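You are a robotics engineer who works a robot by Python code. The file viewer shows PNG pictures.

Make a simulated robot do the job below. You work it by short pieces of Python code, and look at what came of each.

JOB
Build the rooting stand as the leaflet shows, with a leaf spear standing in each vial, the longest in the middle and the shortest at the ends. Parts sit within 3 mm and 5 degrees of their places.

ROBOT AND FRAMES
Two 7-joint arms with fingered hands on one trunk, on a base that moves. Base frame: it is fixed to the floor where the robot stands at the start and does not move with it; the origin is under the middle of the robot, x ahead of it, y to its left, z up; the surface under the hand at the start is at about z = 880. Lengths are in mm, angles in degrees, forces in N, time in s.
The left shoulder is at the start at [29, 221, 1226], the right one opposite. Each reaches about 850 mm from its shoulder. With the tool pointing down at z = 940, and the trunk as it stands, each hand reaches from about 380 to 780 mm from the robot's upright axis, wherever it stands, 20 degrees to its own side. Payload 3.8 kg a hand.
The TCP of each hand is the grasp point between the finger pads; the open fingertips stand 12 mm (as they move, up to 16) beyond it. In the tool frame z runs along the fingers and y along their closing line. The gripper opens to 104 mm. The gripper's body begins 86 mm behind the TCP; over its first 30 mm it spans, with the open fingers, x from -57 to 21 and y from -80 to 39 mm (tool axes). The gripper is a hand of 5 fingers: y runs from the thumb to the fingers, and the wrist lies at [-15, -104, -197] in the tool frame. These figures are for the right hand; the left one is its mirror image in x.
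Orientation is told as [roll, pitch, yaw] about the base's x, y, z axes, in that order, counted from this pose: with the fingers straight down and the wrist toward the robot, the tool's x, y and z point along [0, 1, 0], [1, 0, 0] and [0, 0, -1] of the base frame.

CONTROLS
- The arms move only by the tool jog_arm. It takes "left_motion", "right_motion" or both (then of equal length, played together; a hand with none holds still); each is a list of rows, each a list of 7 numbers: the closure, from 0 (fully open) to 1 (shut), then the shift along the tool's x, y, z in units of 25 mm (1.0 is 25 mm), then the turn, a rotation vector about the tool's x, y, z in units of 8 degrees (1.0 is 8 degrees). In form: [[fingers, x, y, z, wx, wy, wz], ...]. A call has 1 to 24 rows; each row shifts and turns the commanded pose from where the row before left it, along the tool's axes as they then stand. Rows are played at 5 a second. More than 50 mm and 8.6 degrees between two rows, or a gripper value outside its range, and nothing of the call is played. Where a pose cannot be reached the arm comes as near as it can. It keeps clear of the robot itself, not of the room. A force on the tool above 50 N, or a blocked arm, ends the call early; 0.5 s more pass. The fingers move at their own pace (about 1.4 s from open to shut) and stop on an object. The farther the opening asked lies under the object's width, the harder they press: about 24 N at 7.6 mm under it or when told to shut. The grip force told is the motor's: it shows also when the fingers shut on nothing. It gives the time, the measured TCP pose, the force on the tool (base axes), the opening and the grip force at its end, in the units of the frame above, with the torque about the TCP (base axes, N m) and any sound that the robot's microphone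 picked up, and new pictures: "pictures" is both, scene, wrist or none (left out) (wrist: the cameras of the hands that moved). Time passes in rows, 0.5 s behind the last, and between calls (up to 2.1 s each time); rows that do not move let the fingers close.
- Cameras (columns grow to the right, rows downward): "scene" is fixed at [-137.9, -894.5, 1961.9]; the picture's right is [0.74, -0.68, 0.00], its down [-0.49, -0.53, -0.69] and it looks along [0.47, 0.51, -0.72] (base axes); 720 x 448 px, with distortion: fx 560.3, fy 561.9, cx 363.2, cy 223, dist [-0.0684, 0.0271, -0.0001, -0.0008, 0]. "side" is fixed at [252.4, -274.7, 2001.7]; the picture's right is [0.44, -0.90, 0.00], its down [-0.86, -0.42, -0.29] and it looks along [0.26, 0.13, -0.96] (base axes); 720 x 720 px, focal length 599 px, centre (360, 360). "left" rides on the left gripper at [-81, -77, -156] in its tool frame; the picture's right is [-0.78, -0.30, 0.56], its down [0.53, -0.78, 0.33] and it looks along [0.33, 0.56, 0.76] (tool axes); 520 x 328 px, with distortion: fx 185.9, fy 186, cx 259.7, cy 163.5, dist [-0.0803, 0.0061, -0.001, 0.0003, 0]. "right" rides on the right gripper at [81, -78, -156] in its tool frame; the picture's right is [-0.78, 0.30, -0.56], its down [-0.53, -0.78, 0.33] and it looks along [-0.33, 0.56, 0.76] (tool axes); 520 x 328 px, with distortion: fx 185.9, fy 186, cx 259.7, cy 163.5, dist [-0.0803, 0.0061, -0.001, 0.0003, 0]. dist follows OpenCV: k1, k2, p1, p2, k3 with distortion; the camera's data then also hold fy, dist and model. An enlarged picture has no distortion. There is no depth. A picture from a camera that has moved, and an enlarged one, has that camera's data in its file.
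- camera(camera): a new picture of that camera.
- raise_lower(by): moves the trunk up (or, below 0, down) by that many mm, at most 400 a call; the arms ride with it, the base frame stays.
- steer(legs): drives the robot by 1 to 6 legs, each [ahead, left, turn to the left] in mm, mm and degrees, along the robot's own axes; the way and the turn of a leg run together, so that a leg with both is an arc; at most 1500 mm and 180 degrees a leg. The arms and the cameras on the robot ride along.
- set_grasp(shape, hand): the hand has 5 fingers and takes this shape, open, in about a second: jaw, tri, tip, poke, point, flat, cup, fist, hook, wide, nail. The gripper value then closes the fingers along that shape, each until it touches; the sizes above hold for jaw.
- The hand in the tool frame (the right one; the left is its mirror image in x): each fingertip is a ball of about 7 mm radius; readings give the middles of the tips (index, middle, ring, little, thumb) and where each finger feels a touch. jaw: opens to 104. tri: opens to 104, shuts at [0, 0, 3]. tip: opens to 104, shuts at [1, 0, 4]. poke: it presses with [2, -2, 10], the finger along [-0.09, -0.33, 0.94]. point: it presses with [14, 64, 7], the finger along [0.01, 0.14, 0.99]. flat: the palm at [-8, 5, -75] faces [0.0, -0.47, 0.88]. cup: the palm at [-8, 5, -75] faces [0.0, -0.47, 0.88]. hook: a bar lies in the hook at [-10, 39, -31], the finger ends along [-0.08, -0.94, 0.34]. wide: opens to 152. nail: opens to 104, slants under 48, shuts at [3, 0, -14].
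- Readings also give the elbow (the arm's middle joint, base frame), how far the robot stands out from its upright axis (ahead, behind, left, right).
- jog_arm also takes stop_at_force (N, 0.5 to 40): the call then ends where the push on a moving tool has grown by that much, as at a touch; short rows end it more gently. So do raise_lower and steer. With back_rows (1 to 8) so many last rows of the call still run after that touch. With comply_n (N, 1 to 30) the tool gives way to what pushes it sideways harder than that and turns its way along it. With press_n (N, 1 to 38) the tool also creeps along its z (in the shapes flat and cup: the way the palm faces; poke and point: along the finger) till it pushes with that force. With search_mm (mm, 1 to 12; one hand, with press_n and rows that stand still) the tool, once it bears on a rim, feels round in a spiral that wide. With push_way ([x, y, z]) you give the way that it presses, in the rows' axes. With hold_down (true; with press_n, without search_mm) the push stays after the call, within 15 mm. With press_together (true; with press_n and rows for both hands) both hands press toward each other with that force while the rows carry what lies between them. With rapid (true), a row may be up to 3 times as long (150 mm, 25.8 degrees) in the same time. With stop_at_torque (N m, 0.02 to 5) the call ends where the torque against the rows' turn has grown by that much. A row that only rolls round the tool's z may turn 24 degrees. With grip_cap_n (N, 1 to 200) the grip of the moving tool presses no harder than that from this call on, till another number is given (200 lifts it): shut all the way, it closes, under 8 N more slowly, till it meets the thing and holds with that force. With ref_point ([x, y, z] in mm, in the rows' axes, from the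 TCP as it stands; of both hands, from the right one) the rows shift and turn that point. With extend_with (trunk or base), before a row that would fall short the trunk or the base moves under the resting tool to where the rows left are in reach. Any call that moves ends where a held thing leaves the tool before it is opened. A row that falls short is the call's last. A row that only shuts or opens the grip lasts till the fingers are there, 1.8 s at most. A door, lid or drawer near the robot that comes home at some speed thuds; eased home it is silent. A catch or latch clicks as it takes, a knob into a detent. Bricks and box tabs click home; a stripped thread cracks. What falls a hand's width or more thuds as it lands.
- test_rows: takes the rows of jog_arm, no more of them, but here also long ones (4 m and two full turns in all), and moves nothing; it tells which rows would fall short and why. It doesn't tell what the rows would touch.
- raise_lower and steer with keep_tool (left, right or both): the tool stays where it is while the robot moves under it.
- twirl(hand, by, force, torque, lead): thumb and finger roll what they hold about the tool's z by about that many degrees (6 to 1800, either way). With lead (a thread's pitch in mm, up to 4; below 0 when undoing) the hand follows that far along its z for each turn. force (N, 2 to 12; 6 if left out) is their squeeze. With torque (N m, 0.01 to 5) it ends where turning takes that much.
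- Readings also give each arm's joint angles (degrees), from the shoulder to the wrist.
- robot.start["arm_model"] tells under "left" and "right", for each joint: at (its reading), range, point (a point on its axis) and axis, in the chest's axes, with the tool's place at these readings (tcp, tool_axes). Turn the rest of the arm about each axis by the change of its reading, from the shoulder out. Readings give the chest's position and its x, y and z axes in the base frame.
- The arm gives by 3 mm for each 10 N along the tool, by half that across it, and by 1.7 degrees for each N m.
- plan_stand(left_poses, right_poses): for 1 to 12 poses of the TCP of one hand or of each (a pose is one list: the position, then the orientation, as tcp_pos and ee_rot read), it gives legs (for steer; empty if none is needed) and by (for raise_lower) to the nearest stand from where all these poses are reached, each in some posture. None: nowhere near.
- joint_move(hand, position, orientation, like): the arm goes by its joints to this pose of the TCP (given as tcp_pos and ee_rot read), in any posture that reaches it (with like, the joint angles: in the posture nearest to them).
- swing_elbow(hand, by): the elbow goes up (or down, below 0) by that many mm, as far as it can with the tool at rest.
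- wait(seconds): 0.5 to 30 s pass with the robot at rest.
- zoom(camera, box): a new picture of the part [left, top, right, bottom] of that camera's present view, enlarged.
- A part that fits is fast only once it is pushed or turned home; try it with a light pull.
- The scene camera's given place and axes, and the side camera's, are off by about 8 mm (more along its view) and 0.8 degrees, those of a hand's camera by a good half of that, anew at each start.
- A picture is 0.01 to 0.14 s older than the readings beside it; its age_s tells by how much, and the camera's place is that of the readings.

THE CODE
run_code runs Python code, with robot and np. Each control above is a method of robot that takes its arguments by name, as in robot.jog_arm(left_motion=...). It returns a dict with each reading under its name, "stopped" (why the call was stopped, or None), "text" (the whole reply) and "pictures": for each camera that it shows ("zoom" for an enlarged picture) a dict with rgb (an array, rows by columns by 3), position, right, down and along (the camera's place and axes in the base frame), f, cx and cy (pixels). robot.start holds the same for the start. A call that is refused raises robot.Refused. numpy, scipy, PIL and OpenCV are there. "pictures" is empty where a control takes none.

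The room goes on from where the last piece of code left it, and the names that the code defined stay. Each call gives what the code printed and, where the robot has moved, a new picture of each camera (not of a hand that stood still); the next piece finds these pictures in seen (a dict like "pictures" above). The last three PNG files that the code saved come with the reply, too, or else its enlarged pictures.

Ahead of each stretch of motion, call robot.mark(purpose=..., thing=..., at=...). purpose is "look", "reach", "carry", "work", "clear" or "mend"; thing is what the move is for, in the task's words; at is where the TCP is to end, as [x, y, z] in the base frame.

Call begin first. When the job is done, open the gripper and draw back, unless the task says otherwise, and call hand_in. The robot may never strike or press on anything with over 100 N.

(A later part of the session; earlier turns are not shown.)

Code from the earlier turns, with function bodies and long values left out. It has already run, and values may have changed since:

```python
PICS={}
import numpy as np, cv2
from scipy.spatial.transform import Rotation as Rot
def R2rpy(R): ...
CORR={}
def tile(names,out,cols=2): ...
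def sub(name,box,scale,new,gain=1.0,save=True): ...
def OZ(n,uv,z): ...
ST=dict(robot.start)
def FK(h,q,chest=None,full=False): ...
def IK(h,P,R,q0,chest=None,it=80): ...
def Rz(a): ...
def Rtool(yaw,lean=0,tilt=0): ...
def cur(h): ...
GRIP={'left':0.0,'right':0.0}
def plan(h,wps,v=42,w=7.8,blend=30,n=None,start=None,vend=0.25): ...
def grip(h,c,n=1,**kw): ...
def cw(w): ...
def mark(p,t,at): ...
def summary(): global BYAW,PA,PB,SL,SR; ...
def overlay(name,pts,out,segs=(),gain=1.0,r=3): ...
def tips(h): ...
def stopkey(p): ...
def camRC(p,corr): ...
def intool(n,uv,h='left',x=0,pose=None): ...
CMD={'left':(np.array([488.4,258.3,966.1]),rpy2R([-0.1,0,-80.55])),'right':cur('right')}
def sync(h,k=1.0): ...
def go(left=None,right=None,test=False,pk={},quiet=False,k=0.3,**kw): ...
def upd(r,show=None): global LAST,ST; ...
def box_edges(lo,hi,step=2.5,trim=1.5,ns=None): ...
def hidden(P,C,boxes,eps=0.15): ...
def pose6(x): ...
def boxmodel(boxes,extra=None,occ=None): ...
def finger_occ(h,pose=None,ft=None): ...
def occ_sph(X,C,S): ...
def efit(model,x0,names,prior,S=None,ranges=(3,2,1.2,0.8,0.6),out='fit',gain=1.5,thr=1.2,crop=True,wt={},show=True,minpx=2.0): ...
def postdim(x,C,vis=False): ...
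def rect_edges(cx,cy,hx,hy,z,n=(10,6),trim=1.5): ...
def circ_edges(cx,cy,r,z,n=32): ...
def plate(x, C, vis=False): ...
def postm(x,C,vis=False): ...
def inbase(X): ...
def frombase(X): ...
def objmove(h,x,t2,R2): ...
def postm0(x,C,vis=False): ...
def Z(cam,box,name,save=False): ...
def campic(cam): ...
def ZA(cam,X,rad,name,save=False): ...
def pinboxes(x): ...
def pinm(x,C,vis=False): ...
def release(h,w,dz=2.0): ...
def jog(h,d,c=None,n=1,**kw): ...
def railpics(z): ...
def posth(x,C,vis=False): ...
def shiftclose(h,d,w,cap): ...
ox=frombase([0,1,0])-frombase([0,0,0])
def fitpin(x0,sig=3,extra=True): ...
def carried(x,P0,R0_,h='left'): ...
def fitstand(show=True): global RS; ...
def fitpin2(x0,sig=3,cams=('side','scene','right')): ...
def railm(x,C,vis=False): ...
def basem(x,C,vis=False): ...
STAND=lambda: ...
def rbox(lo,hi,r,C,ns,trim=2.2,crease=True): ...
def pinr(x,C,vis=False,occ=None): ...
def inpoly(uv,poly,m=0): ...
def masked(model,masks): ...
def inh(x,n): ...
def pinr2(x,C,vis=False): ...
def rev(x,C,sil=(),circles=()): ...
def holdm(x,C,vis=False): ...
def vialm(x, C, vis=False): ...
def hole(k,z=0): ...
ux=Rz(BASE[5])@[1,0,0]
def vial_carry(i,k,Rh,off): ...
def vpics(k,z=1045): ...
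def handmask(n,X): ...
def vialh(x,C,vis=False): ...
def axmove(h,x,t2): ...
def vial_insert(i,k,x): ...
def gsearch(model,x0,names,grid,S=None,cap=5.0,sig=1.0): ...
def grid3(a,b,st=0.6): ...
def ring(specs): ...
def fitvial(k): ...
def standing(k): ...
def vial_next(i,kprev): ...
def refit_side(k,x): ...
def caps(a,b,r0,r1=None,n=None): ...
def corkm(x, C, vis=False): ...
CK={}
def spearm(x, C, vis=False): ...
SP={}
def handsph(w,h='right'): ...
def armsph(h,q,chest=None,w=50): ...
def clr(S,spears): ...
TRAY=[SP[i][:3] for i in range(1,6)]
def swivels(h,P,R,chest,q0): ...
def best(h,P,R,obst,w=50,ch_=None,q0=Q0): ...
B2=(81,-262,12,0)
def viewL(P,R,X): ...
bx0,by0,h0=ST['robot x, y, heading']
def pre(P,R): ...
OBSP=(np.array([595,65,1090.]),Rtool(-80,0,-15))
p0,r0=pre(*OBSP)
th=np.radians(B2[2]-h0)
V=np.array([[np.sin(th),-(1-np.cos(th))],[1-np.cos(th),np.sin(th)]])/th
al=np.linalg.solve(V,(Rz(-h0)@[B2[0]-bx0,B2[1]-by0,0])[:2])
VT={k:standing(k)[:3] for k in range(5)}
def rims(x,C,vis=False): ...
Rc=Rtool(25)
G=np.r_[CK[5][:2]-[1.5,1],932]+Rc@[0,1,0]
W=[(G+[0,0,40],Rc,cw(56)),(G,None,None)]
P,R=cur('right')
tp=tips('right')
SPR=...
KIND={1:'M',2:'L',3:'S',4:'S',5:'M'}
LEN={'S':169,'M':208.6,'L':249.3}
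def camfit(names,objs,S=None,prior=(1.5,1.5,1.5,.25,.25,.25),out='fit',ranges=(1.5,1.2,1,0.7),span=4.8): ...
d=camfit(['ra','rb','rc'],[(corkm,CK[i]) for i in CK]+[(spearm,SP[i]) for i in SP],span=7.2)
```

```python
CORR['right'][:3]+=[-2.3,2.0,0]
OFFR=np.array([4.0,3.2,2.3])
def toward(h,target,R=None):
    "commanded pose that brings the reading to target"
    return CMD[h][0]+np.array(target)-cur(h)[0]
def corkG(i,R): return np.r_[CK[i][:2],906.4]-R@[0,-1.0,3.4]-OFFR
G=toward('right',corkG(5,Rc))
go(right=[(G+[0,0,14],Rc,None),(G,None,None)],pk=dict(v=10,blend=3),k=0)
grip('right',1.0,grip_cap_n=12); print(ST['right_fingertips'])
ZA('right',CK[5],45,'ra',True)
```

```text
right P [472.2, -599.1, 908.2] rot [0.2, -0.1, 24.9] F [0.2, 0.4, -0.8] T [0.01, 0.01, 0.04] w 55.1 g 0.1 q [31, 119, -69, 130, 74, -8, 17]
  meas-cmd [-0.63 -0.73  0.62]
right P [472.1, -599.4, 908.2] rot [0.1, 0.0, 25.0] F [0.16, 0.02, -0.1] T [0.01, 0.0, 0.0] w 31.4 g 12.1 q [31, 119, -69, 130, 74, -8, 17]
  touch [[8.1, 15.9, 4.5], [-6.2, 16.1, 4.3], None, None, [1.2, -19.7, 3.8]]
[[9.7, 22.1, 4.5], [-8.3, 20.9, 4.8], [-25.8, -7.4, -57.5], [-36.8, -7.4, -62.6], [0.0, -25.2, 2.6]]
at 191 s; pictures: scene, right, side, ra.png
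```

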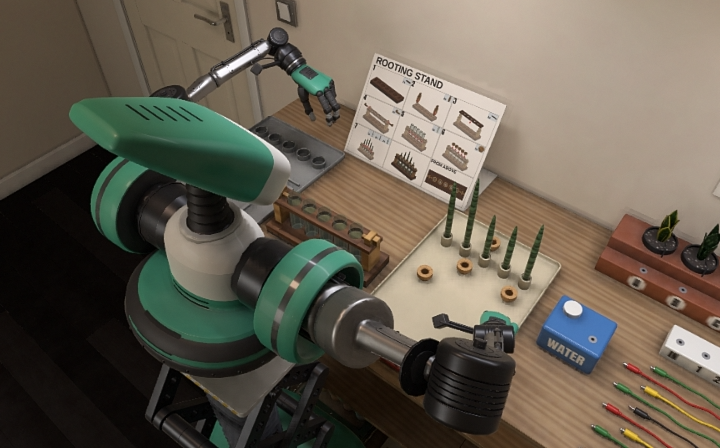

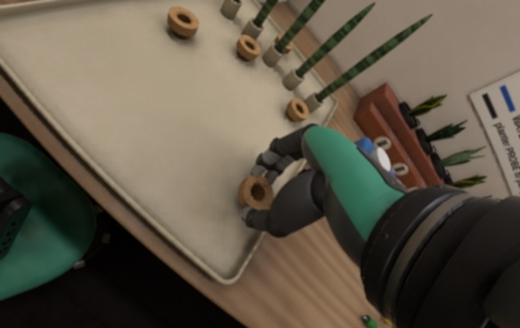

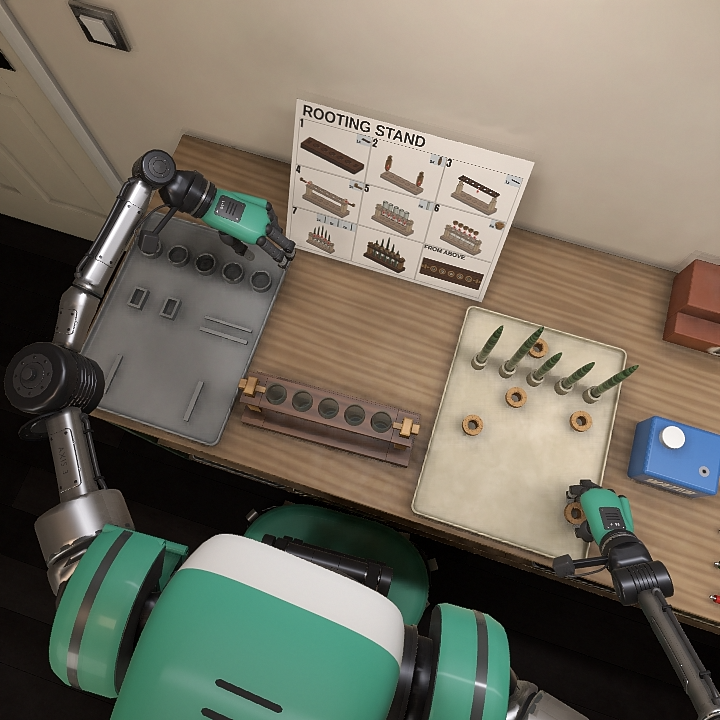

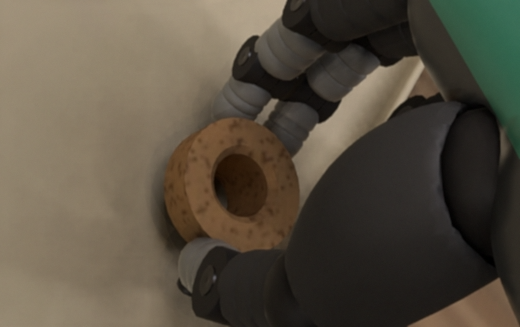

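```python
def check(h,W,obst,pk={},w=50,off=None):
    ps=plan(h,W,start=CMD[h],**pk); q=np.array(ST[h+'_joint angles']); mm=99; cl=999; ee=0; wi=0
    for i,(P,R,c_) in enumerate(ps):
        q,e,er,mg,el=IK(h,P,R,q,it=30); mm=min(mm,mg); ee=max(ee,e+er)
        if len(obst):
            S=armsph(h,q,None,w); S[:,:3]+=OFFR; c2=clr(S,obst).min()
            if c2<cl: cl=c2; wi=i
    print('check: %d rows, joint margin %.0f, error %.1f, clearance %.0f (row %d)'%(len(ps),mm,ee,cl,wi)); return ps
def cork_hover(k,Rh): return np.r_[VT[k][:2],1010.1+8+18]-Rh@[0,-1.5,3.4]-OFFR*[0.8,0.8,0.5]
P=CMD['right'][0]; H=cork_hover(4,Rc)
W=[(P+[8,5,60],None,1),([545,-440,1060],None,1),(H+ux*35-ox*45+[0,0,25],None,1),(H+[0,0,14],None,1),(H,None,1)]
pk=dict(v=42,blend=22)
check('right',W,TRAY,pk); go(right=W,pk=pk,test=True)
```

```text
check: 15 rows, joint margin 6, error 0.0, clearance 68 (row 7)
right 15 rows: every row is in reach
at 191 s; pictures: scene, side
```

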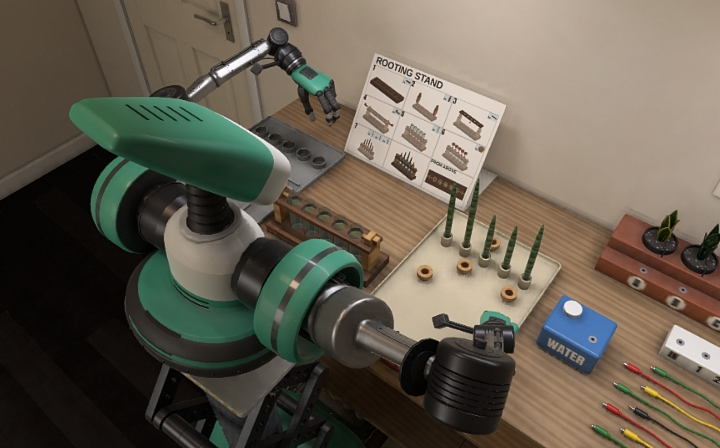

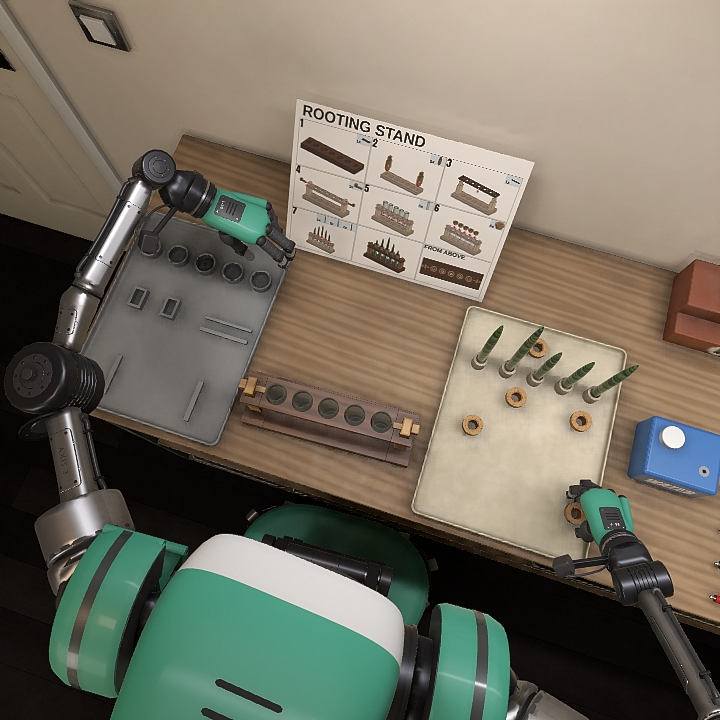

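```python
mark('carry','cork 1',H)
go(right=W,pk=pk,k=0.2)
P,R=cur('right'); X=P+OFFR
ZA('left',X-[0,0,15],45,'lk'); ZA('right',X-[0,0,15],45,'rk'); ZA('side',X,45,'sk'); ZA('scene',X,45,'ck')
tile(['lk','rk','sk','ck'],'views',2)
```

```text
right P [449.9, -224.6, 1039.7] rot [-0.1, 0.1, 24.8] F [0.3, 0.6, 0.4] T [0.02, 0.01, 0.03] w 29.5 g 12.0 q [-46, 143, 58, 138, 66, -61, 95]
  touch [[8.3, 16.0, 4.0], [-5.6, 16.0, 3.8], None, None, [0.5, -18.7, 2.7]]
  meas-cmd [ 0.34 -0.89  1.35]
at 194 s; pictures: scene, right, side, views.png
```

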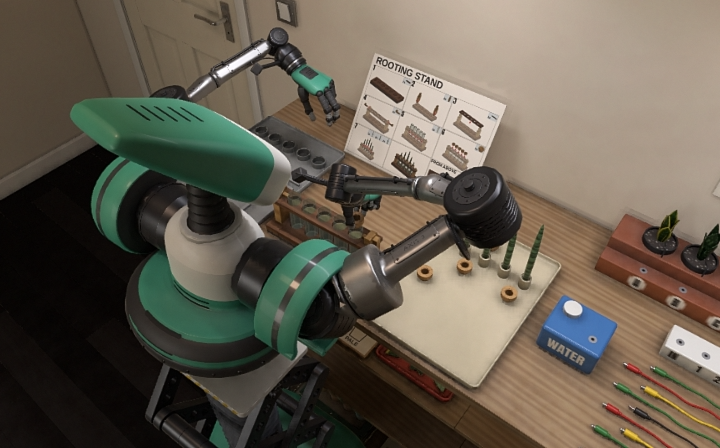

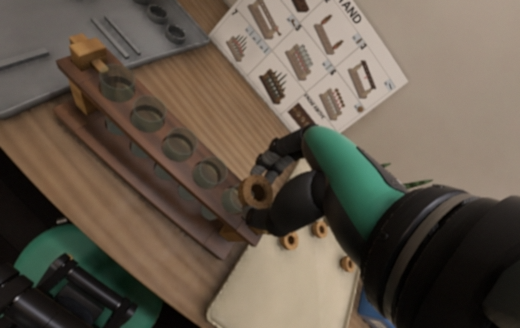

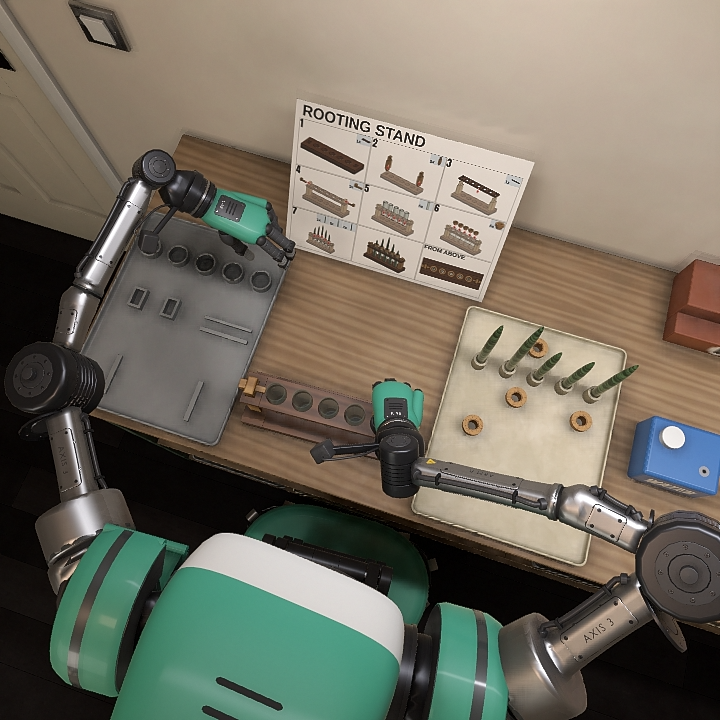

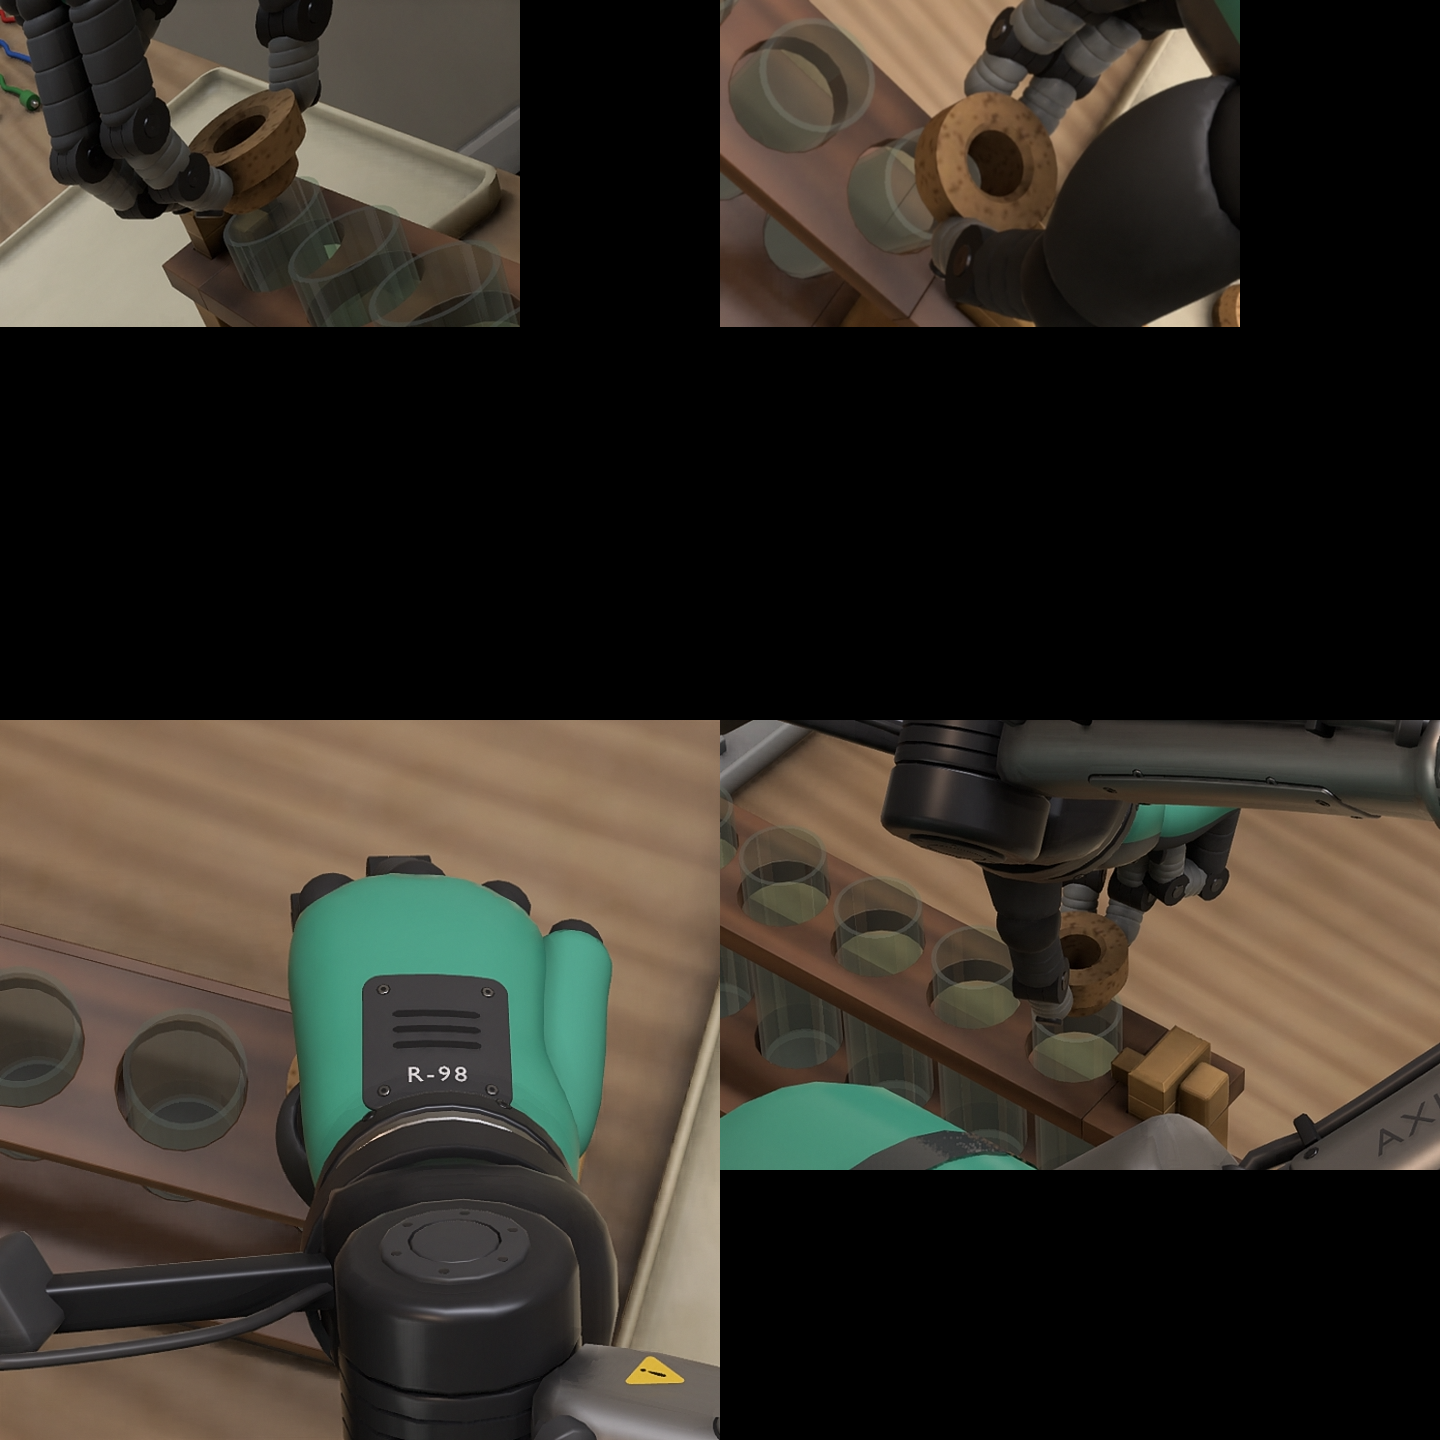

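```python
def corkh(x,C,vis=False):
    rp,H=x[5:7]
    P,T,V=rev(x,C,[(18.85,-1.5,18.85,-10.5,6)],[(18.85,0,56,'all'),(18.85,-11.95,56,'near'),(10.9,0,32,'all'),(rp,-H,48,'near')])
    if not vis: return P,T
    t,R=pose6([*x[:5],0]); Pl=(P-t)@R; Cl=R.T@(C-t); s=(-11.95-Pl[:,2])/(Cl[2]-Pl[:,2]); q=Pl+(Cl-Pl)*s[:,None]
    return V&~((Pl[:,2]<-12.5)&(np.hypot(q[:,0],q[:,1])<19.3))
PLACED=[]
def align(cams=('left','right'),k=2):
    objs=STAND()+[(rims,[j for j in range(5) if j not in PLACED])] if len(PLACED)<5 else STAND()
    objs+=[(corkm,CP[j]) for j in PLACED]
    if 'left' in cams:
        ZA('left',frombase([0,0,60]),170,'lw'); ZA('left',frombase([0,-70,90]),80,'lw2'); camfit(['lw','lw2'],objs,S=finger_occ('right'),out=None,span=6)
    if 'right' in cams:
        ZA('right',frombase([0,(2-k)*46.7*0.6+20,60]),130,'rw'); ZA('right',frombase([0,(2-k)*46.7+20,85]),70,'rw2'); P,R=cur('right')
        return camfit(['rw','rw2'],objs,S=np.array([[*(P+OFFR-[0,0,8]),24]]),out='fit0',span=7.2)
CP={}
def fitcork(k,Rh,plug=(13.5,24),sg=0,scene=True):
    P,R=cur('right'); d=align(k=k); X=P+d
    ZA('left',X-[0,0,12],45,'lk'); ZA('right',X-[0,0,12],45,'rk'); ZA('scene',X,45,'ck'); N=['lk','rk']+(['ck'] if scene else [])
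    S=finger_occ('right',(X,R))*[1,1,1,.92]
    top=X+R@[0,-1.5,3.4]+[0,0,6]
    top=top+gsearch(corkh,[*top,0,0,*plug],N,grid3(4.2,4.2),S,cap=5)
    x=efit(corkh,[*top,0,0,*plug],N,[2,2,2,4,4,sg,sg],S=S,ranges=(1.5,1,.7,.5),gain=1.7)
    t,Ro=pose6([*x[:5],0]); print('cork',x,'plug end - mouth',t+Ro@[0,0,-24]-VT[k],'in tool',R.T@(t-X))
    return x
x=fitcork(4,Rc,sg=1.5)
```

```text
lw 884 med|e| 0.29 mm;  lw2 519 med|e| 0.24 mm;
  camfit left [-0.49  2.67  1.75  0.15  0.16 -0.34] TCP offset in world [ 1.56  0.41 -2.35]
  rw 635 med|e| 0.20 mm;  rw2 336 med|e| 0.11 mm;
  camfit right [ 3.06 -2.62 -0.54 -0.19 -0.07 -0.04] TCP offset in world [2.22 0.   2.72]
  lk 116 med|e| 0.09 mm;  rk 79 med|e| 0.13 mm;  ck 64 med|e| 0.27 mm;
cork [ 451.61 -222.55 1042.76   -0.12   -0.28   12.18   23.75] plug end - mouth [ 0.33 -0.82  8.76] in tool [ 2.07  0.4  -0.34]
at 194 s; pictures: fit0.png, fit.png
```

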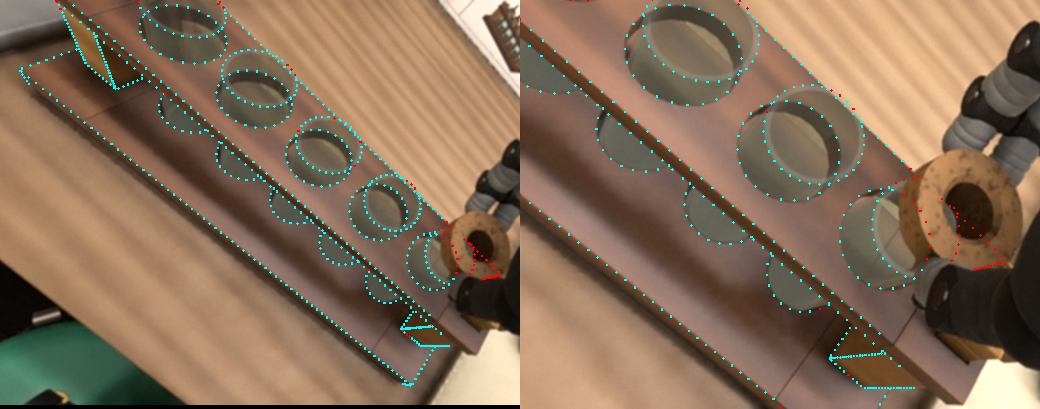

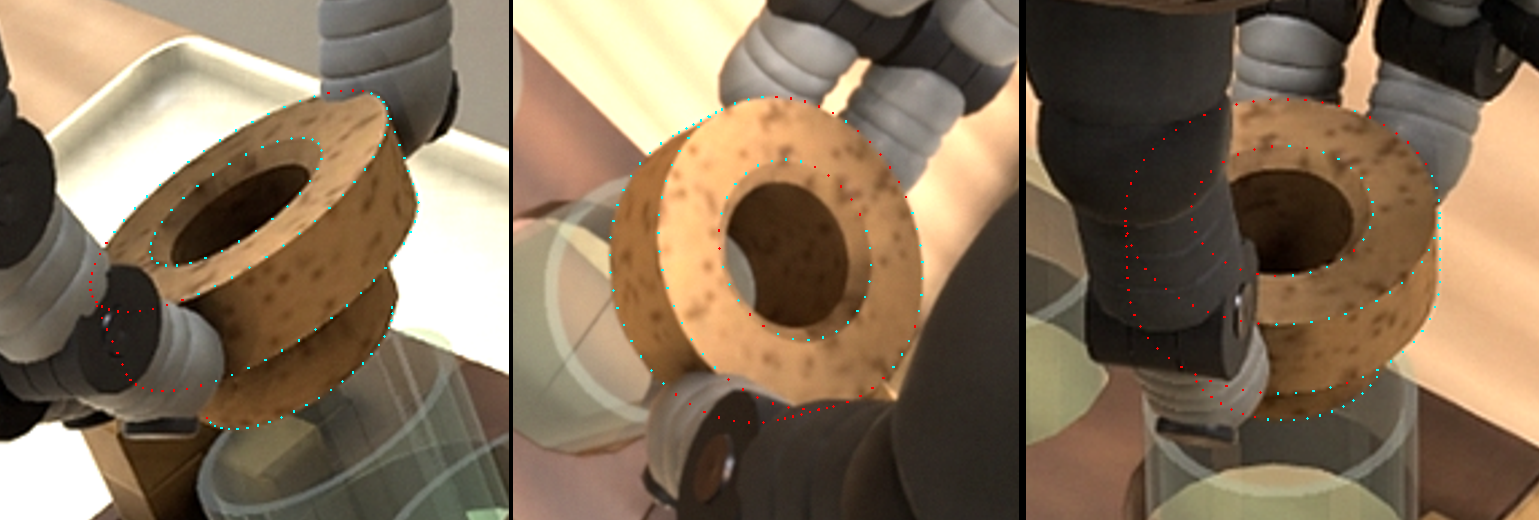

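```python
def cork_insert(n,k,x):
    P1_,R1_=axmove('right',x,[*VT[k][:2],1010.1+24+2.5]); P2_,_=axmove('right',x,[*VT[k][:2],1010.1+11.95-2.5])
    mark('carry','cork %d'%n,P2_+[0,0,2.5]); P0,R0_=cur('right'); dz=P0[2]-CMD['right'][0][2]
    r=go(right=[(P1_,R1_,1),(P2_,R1_,1)],pk=dict(v=3.5,w=1.5,blend=1.5,vend=0.5),stop_at_force=7,k=0.0)
    print('expected seated z',P2_[2]+2.5+dz)
    y=carried(np.r_[x[:5],0],P0,R0_,'right'); X=y[:3]; P,R=cur('right'); S=finger_occ('right',(P+OFFR*[.6,0,1],R))*[1,1,1,.92]
    align(('left',)); ZA('left',X-[0,0,8],45,'lk'); ZA('scene',X,45,'ck')
    v=efit(corkh,[*X,0,0,12.2,23.8],['lk','ck'],[2,2,2,3,3,0,0],S=S,ranges=(2.5,1.5,1,.7,.5),gain=1.7); print('cork now',v[:5],'top over the rim',v[2]-1010.1)
    return v
v=cork_insert(1,4,x)
```

```text
right P [448.6, -223.4, 1016.7] rot [0.0, -0.2, 24.9] F [-0.1, -0.6, 6.0] T [0.02, -0.01, 0.0] w 29.5 g 12.1 q [-49, 145, 56, 138, 61, -60, 99]
  touch [[8.6, 16.1, 3.9], [-5.9, 15.5, 3.7], None, None, [0.5, -19.0, 3.0]]
  meas-cmd [-0.8  -0.29  1.28]
expected seated z 1018.9998944372318
  lw 837 med|e| 0.29 mm;  lw2 466 med|e| 0.23 mm;
  camfit left [ 0.81  3.88  2.09  0.17  0.13 -0.41] TCP offset in world [ 1.18  1.03 -3.93]
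  lk 113 med|e| 0.09 mm;  ck 64 med|e| 0.19 mm;
cork now [ 450.48 -221.04 1021.86   -0.31    0.02] top over the rim 11.760136146225477
at 196 s; pictures: scene, right, side, fit.png
```

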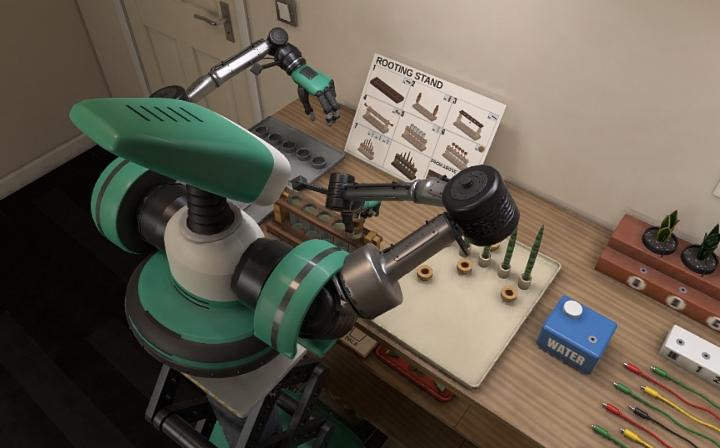

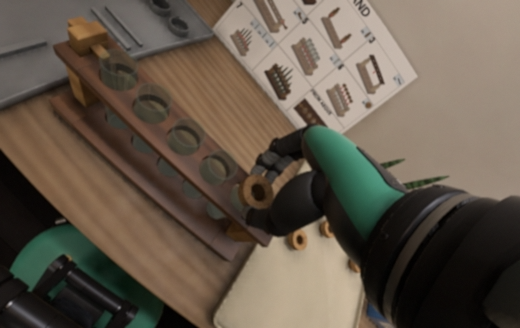

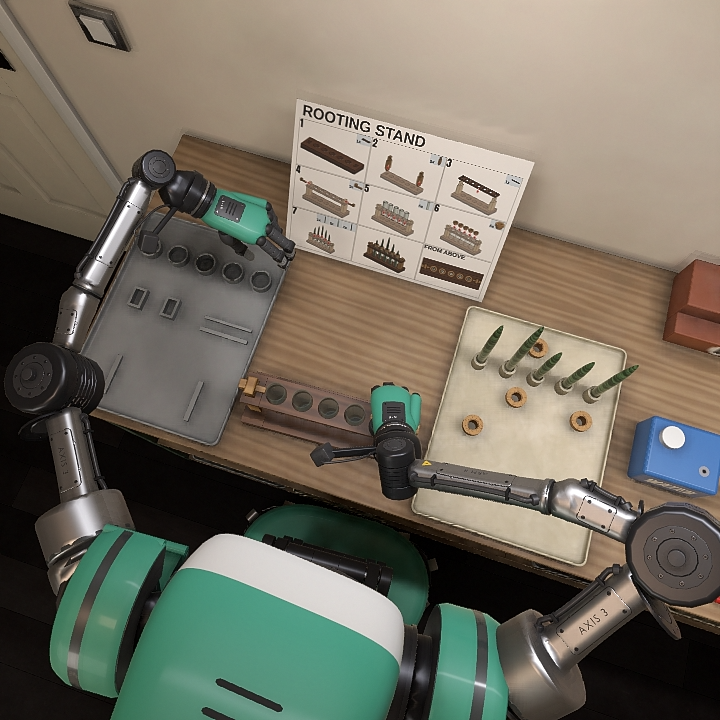

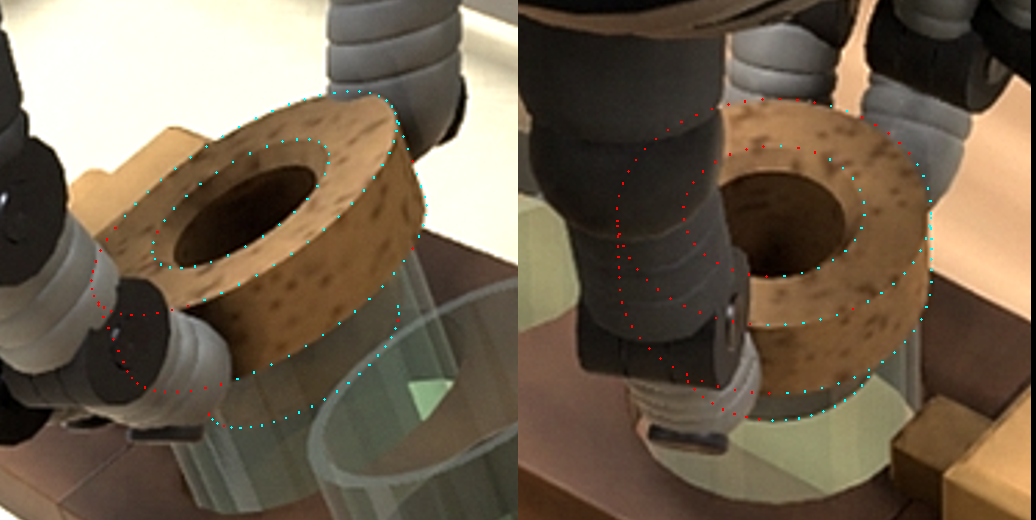

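```python
qa=np.array(ST['right_joint angles']); Pa,Ra=FK('right',qa)
qa2,e,er,mg,el=IK('right',Pa+[0,0,45],Ra,qa); print(qa2,e,mg)
Rc1=Rtool(25); G1=corkG(1,Rc1); pre1=G1+[0,0,110]
for q3 in(-80,-60):
  for q,mg,el in swivels('right',pre1,Rc1,None,[60,65,-60,126,40,-60,57]):
    if abs(q[2]-q3)>1: continue
    print(q.round(0),mg,el)
    for s in np.linspace(0,1,9):
        qq=qa2+(q-qa2)*s; P,R,pts,_=FK('right',qq,None,True); print('   ',P.round(0),R2rpy(R).round(0),'clr',clr(armsph('right',qq),TRAY).min().round(0),'elbow',pts[3].round(0))
```

```text
[-42.94 142.46  59.1  137.73  71.47 -60.61  92.33] 3.515571301265078e-13 4.54498187574282
[ 82.  78. -80. 135.  60. -65.  50.] 8.945447674508529 [ 299.69 -725.2  1212.97]
    [ 449. -223. 1063.] [ 0. -0. 25.] clr 166.0 elbow [ 374. -585. 1385.]
    [ 520. -317. 1087.] [-7. -5. 14.] clr 91.0 elbow [ 325. -633. 1402.]
    [ 556. -406. 1107.] [-8. -8.  5.] clr 62.0 elbow [ 276. -677. 1395.]
    [ 565. -473. 1110.] [-6. -8. -2.] clr 88.0 elbow [ 237. -714. 1368.]
    [ 562. -505. 1095.] [-2. -6. -5.] clr 88.0 elbow [ 215. -739. 1327.]
    [ 557. -501. 1070.] [ 1. -4. -4.] clr 82.0 elbow [ 213. -753. 1281.]
    [ 552. -468. 1046.] [ 4. -2.  3.] clr 77.0 elbow [ 230. -753. 1242.]
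    [ 545. -420. 1029.] [ 4. -1. 13.] clr 67.0 elbow [ 262. -743. 1217.]
    [ 534. -372. 1017.] [-0. -0. 25.] clr 61.0 elbow [ 300. -725. 1213.]
[ 63.  77. -60. 135.  58. -68.  48.] 8.941098449115884 [ 298.62 -723.7  1190.91]
    [ 449. -223. 1063.] [ 0. -0. 25.] clr 166.0 elbow [ 374. -585. 1385.]
    [ 516. -308. 1084.] [-6. -5. 16.] clr 96.0 elbow [ 331. -632. 1397.]
    [ 551. -389. 1102.] [-8. -7.  7.] clr 65.0 elbow [ 289. -675. 1389.]
    [ 563. -452. 1106.] [-7. -8.  1.] clr 73.0 elbow [ 253. -710. 1364.]
    [ 563. -488. 1093.] [-5. -6. -2.] clr 87.0 elbow [ 231. -735. 1326.]
    [ 558. -493. 1071.] [-2. -4. -1.] clr 82.0 elbow [ 226. -749. 1282.]
    [ 553. -469. 1047.] [ 1. -2.  5.] clr 76.0 elbow [ 237. -752. 1240.]
    [ 546. -424. 1029.] [ 2. -1. 13.] clr 67.0 elbow [ 263. -742. 1208.]
    [ 534. -372. 1018.] [ 0. -0. 25.] clr 61.0 elbow [ 299. -724. 1191.]
at 196 s; pictures: none, as the robot has not moved
```

```python
PLACED.append(4); CP[4]=np.r_[v[:3],0,0,CK[1][5:]]
P=CMD['right'][0]
mark('clear','cork 1',P+[0,0,45]); grip('right',cw(54))
go(right=[(P+[0,0,48],None,None)],pk=dict(v=30,vend=0.6),k=0.2)
pre1=G1+[0,0,75]
mark('reach','cork 2',G1)
r=upd(robot.joint_move(hand='right',position=[float(a) for a in pre1],orientation=[0,0,25],like=[58,77,-60,134,52,-65,50]),['right'])
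CMD['right']=(pre1,Rc1); sync('right',0.3)
def trayfit(h='right',corks=(),spears=(1,2,3,4,5),focus=None):
    N=[]
    for n,X,r_ in(('ra',focus,50),('rb',[600,-420,930],110),('rc',[680,-460,1000],140)):
        try: ZA(h,X,r_,n); N.append(n)
        except (robot.Refused,ValueError): pass
    return camfit(N,[(corkm,CK[i]) for i in corks]+[(spearm,SP[i]) for i in spears],span=7.2)
d=trayfit(corks=(1,2,3,4),focus=CK[1])
def placedcork(k):
    X=np.r_[VT[k][:2],1022]; ZA('side',X,50,'ss'); ZA('scene',X,50,'cs'); ZA('left',X,50,'lk')
    v=efit(corkm,[*X,0,0,*CK[1][5:]],['ss','cs','lk'],[2,2,2,2,2,0,0,0,0,0,0],ranges=(2,1.2,.8,.5),out='fit0',wt={'lk':.3}); CP[k]=v; print('cork in',k,inbase(v[:3])-inbase(hole(k)),v[2:5])
placedcork(4)
```

```text
right P [449.1, -223.1, 1016.7] rot [0.0, 0.1, 25.0] F [-0.01, -0.19, 0.55] T [-0.01, -0.02, 0.0] w 53.6 g 0.1 q [-49, 145, 56, 138, 61, -60, 99]
right P [449.6, -225.1, 1064.7] rot [0.0, 0.0, 25.0] F [1.1, 0.0, 0.5] T [0.01, 0.0, 0.01] w 53.6 g 0.0 q [-43, 142, 59, 138, 72, -61, 91]
  meas-cmd [ 0.2  -1.99  1.28]
right P [534.8, -372.6, 981.5] rot [0.1, 0.0, 25.2] F [0.3, 0.5, -0.1] T [-0.01, -0.01, 0.0] w 53.6 g 0.0 q [54, 76, -57, 134, 52, -65, 48]
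  ra 125 med|e| 0.08 mm;  rb 189 med|e| 0.16 mm;  rc 241 med|e| 0.22 mm;
  camfit right [ 4.9  -3.03 -0.13 -0.11 -0.42 -0.07] TCP offset in world [3.23 0.14 2.95]
  ss 124 med|e| 0.06 mm;  cs 125 med|e| 0.09 mm;  lk 77 med|e| 0.37 mm;
cork in 4 [  0.27  -0.12 113.51] [1022.08    0.15   -0.3 ]
at 203 s; pictures: scene, right, side, fit.png, fit0.png
```

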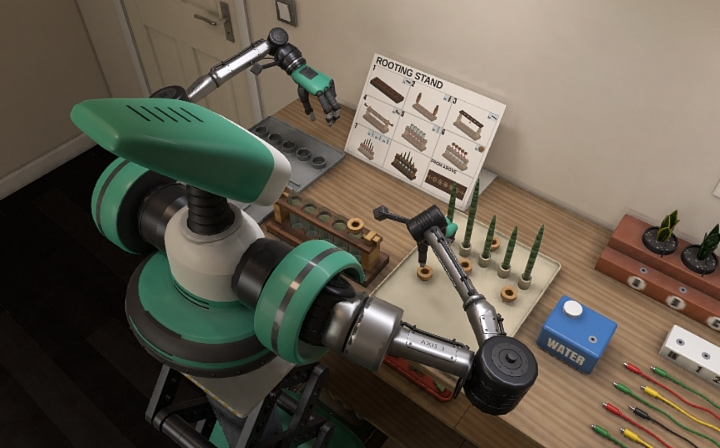

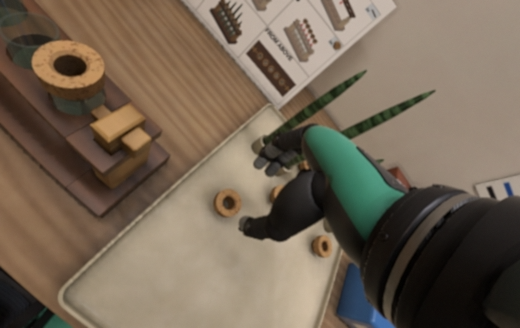

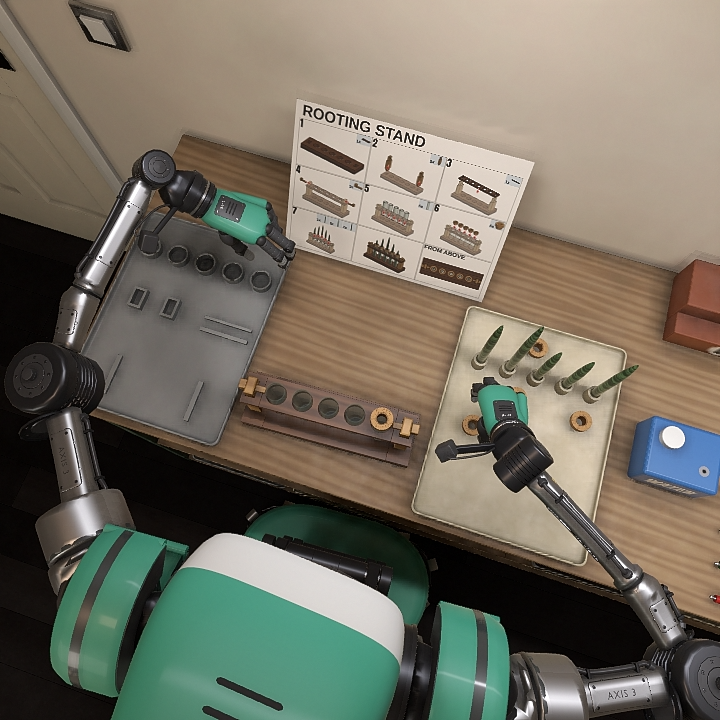

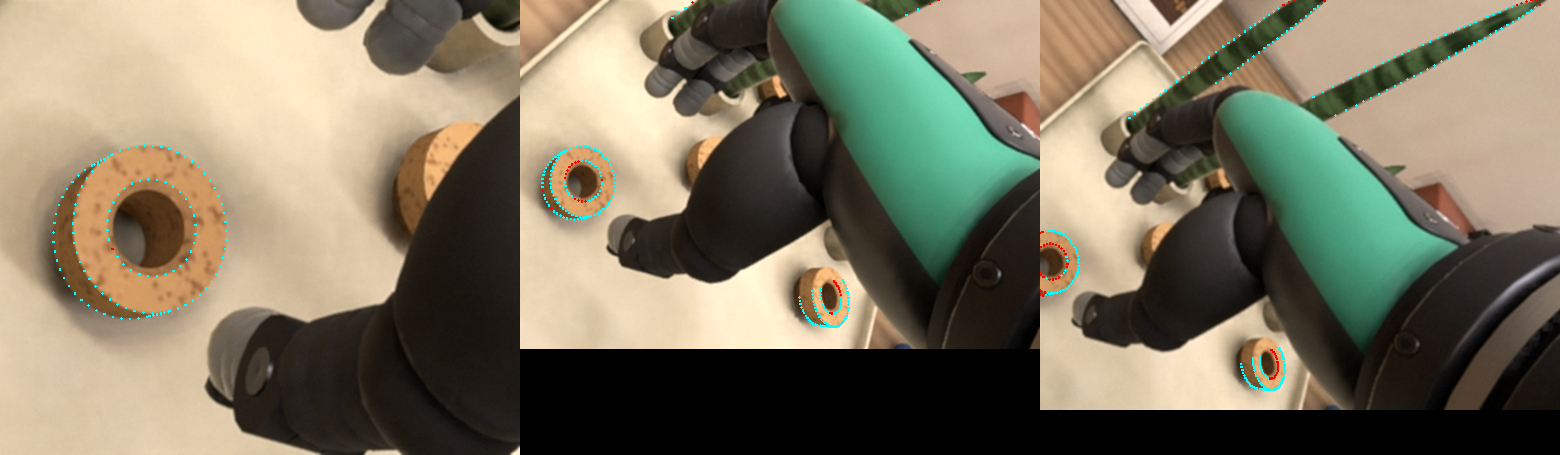

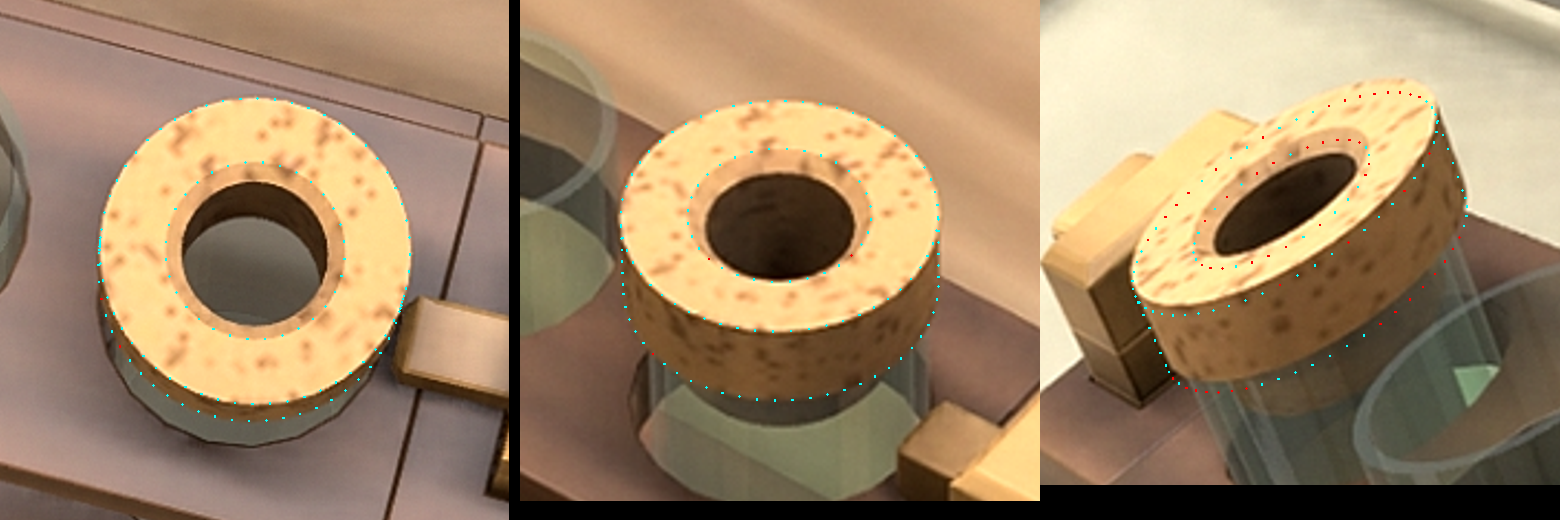

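```python
OFFR=np.array([3.0,1.0,2.7])
def corkG(i,R,off=None): return np.r_[CK[i][:2],906.0]-R@[0,-1.0,3.4]-(OFFR if off is None else off)
G=toward('right',corkG(1,Rc1,0.5*(d+OFFR)))
go(right=[(G+[0,0,20],Rc1,None),(G,None,None)],pk=dict(v=20,blend=3),k=0.1)
grip('right',1.0,grip_cap_n=12)
if 27<ST['right_width']<36:
    P=CMD['right'][0]; H=cork_hover(3,Rc1)
    W=[(P+[0,0,90],None,1),(H+ux*45-ox*70+[0,0,28],None,1),(H+[0,0,16],None,1),(H,None,1)]
    pk=dict(v=42,blend=20); check('right',W,TRAY,pk)
    mark('carry','cork 2',H); go(right=W,pk=pk,k=0.2)
    x=fitcork(3,Rc1,plug=(12.2,23.8))
```

```text
right P [534.4, -369.1, 906.7] rot [0.2, 0.0, 25.0] F [-0.1, -0.6, 0.1] T [0.03, 0.02, -0.03] w 53.6 g 0.0 q [48, 73, -65, 130, 39, -58, 52]
  meas-cmd [-0.45  0.62 -0.57]
right P [534.3, -369.1, 907.0] rot [0.2, 0.0, 25.0] F [0.07, 0.06, 0.13] T [-0.01, -0.02, -0.02] w 29.2 g 8.1 q [48, 73, -65, 130, 39, -58, 52]
  touch [[6.4, 14.2, 5.0], [-7.7, 15.4, 3.6], None, None, [0.3, -19.0, 3.1]]
check: 11 rows, joint margin 9, error 0.0, clearance 57 (row 0)
right P [442.3, -177.3, 1038.6] rot [0.2, 0.0, 25.0] F [1.4, -0.5, -0.6] T [0.0, 0.01, -0.01] w 28.6 g 8.6 q [71, 30, -69, 132, 43, -102, 73]
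  touch [[8.0, 13.5, 2.8], [-8.9, 17.5, 3.7], None, None, [-0.9, -18.4, 2.9]]
  meas-cmd [ 1.66 -1.    0.45]
  lw 855 med|e| 0.32 mm;  lw2 467 med|e| 0.25 mm;
  camfit left [ 1.07  3.7   2.23  0.15  0.12 -0.42] TCP offset in world [ 1.    0.85 -4.09]
  rw 642 med|e| 0.20 mm;  rw2 284 med|e| 0.11 mm;
  camfit right [ 4.11 -1.86  0.45 -0.13 -0.17 -0.01] TCP offset in world [ 3.03 -0.93  2.14]
  lk 106 med|e| 0.08 mm;  rk 76 med|e| 0.15 mm;  ck 74 med|e| 0.28 mm;
cork [ 445.11 -179.58 1043.35    0.93    1.65   12.2    23.8 ] plug end - mouth [ 2.74 -3.05  9.24] in tool [-1.11 -0.77 -2.62]
at 209 s; pictures: scene, right, side, fit0.png, fit.png
```

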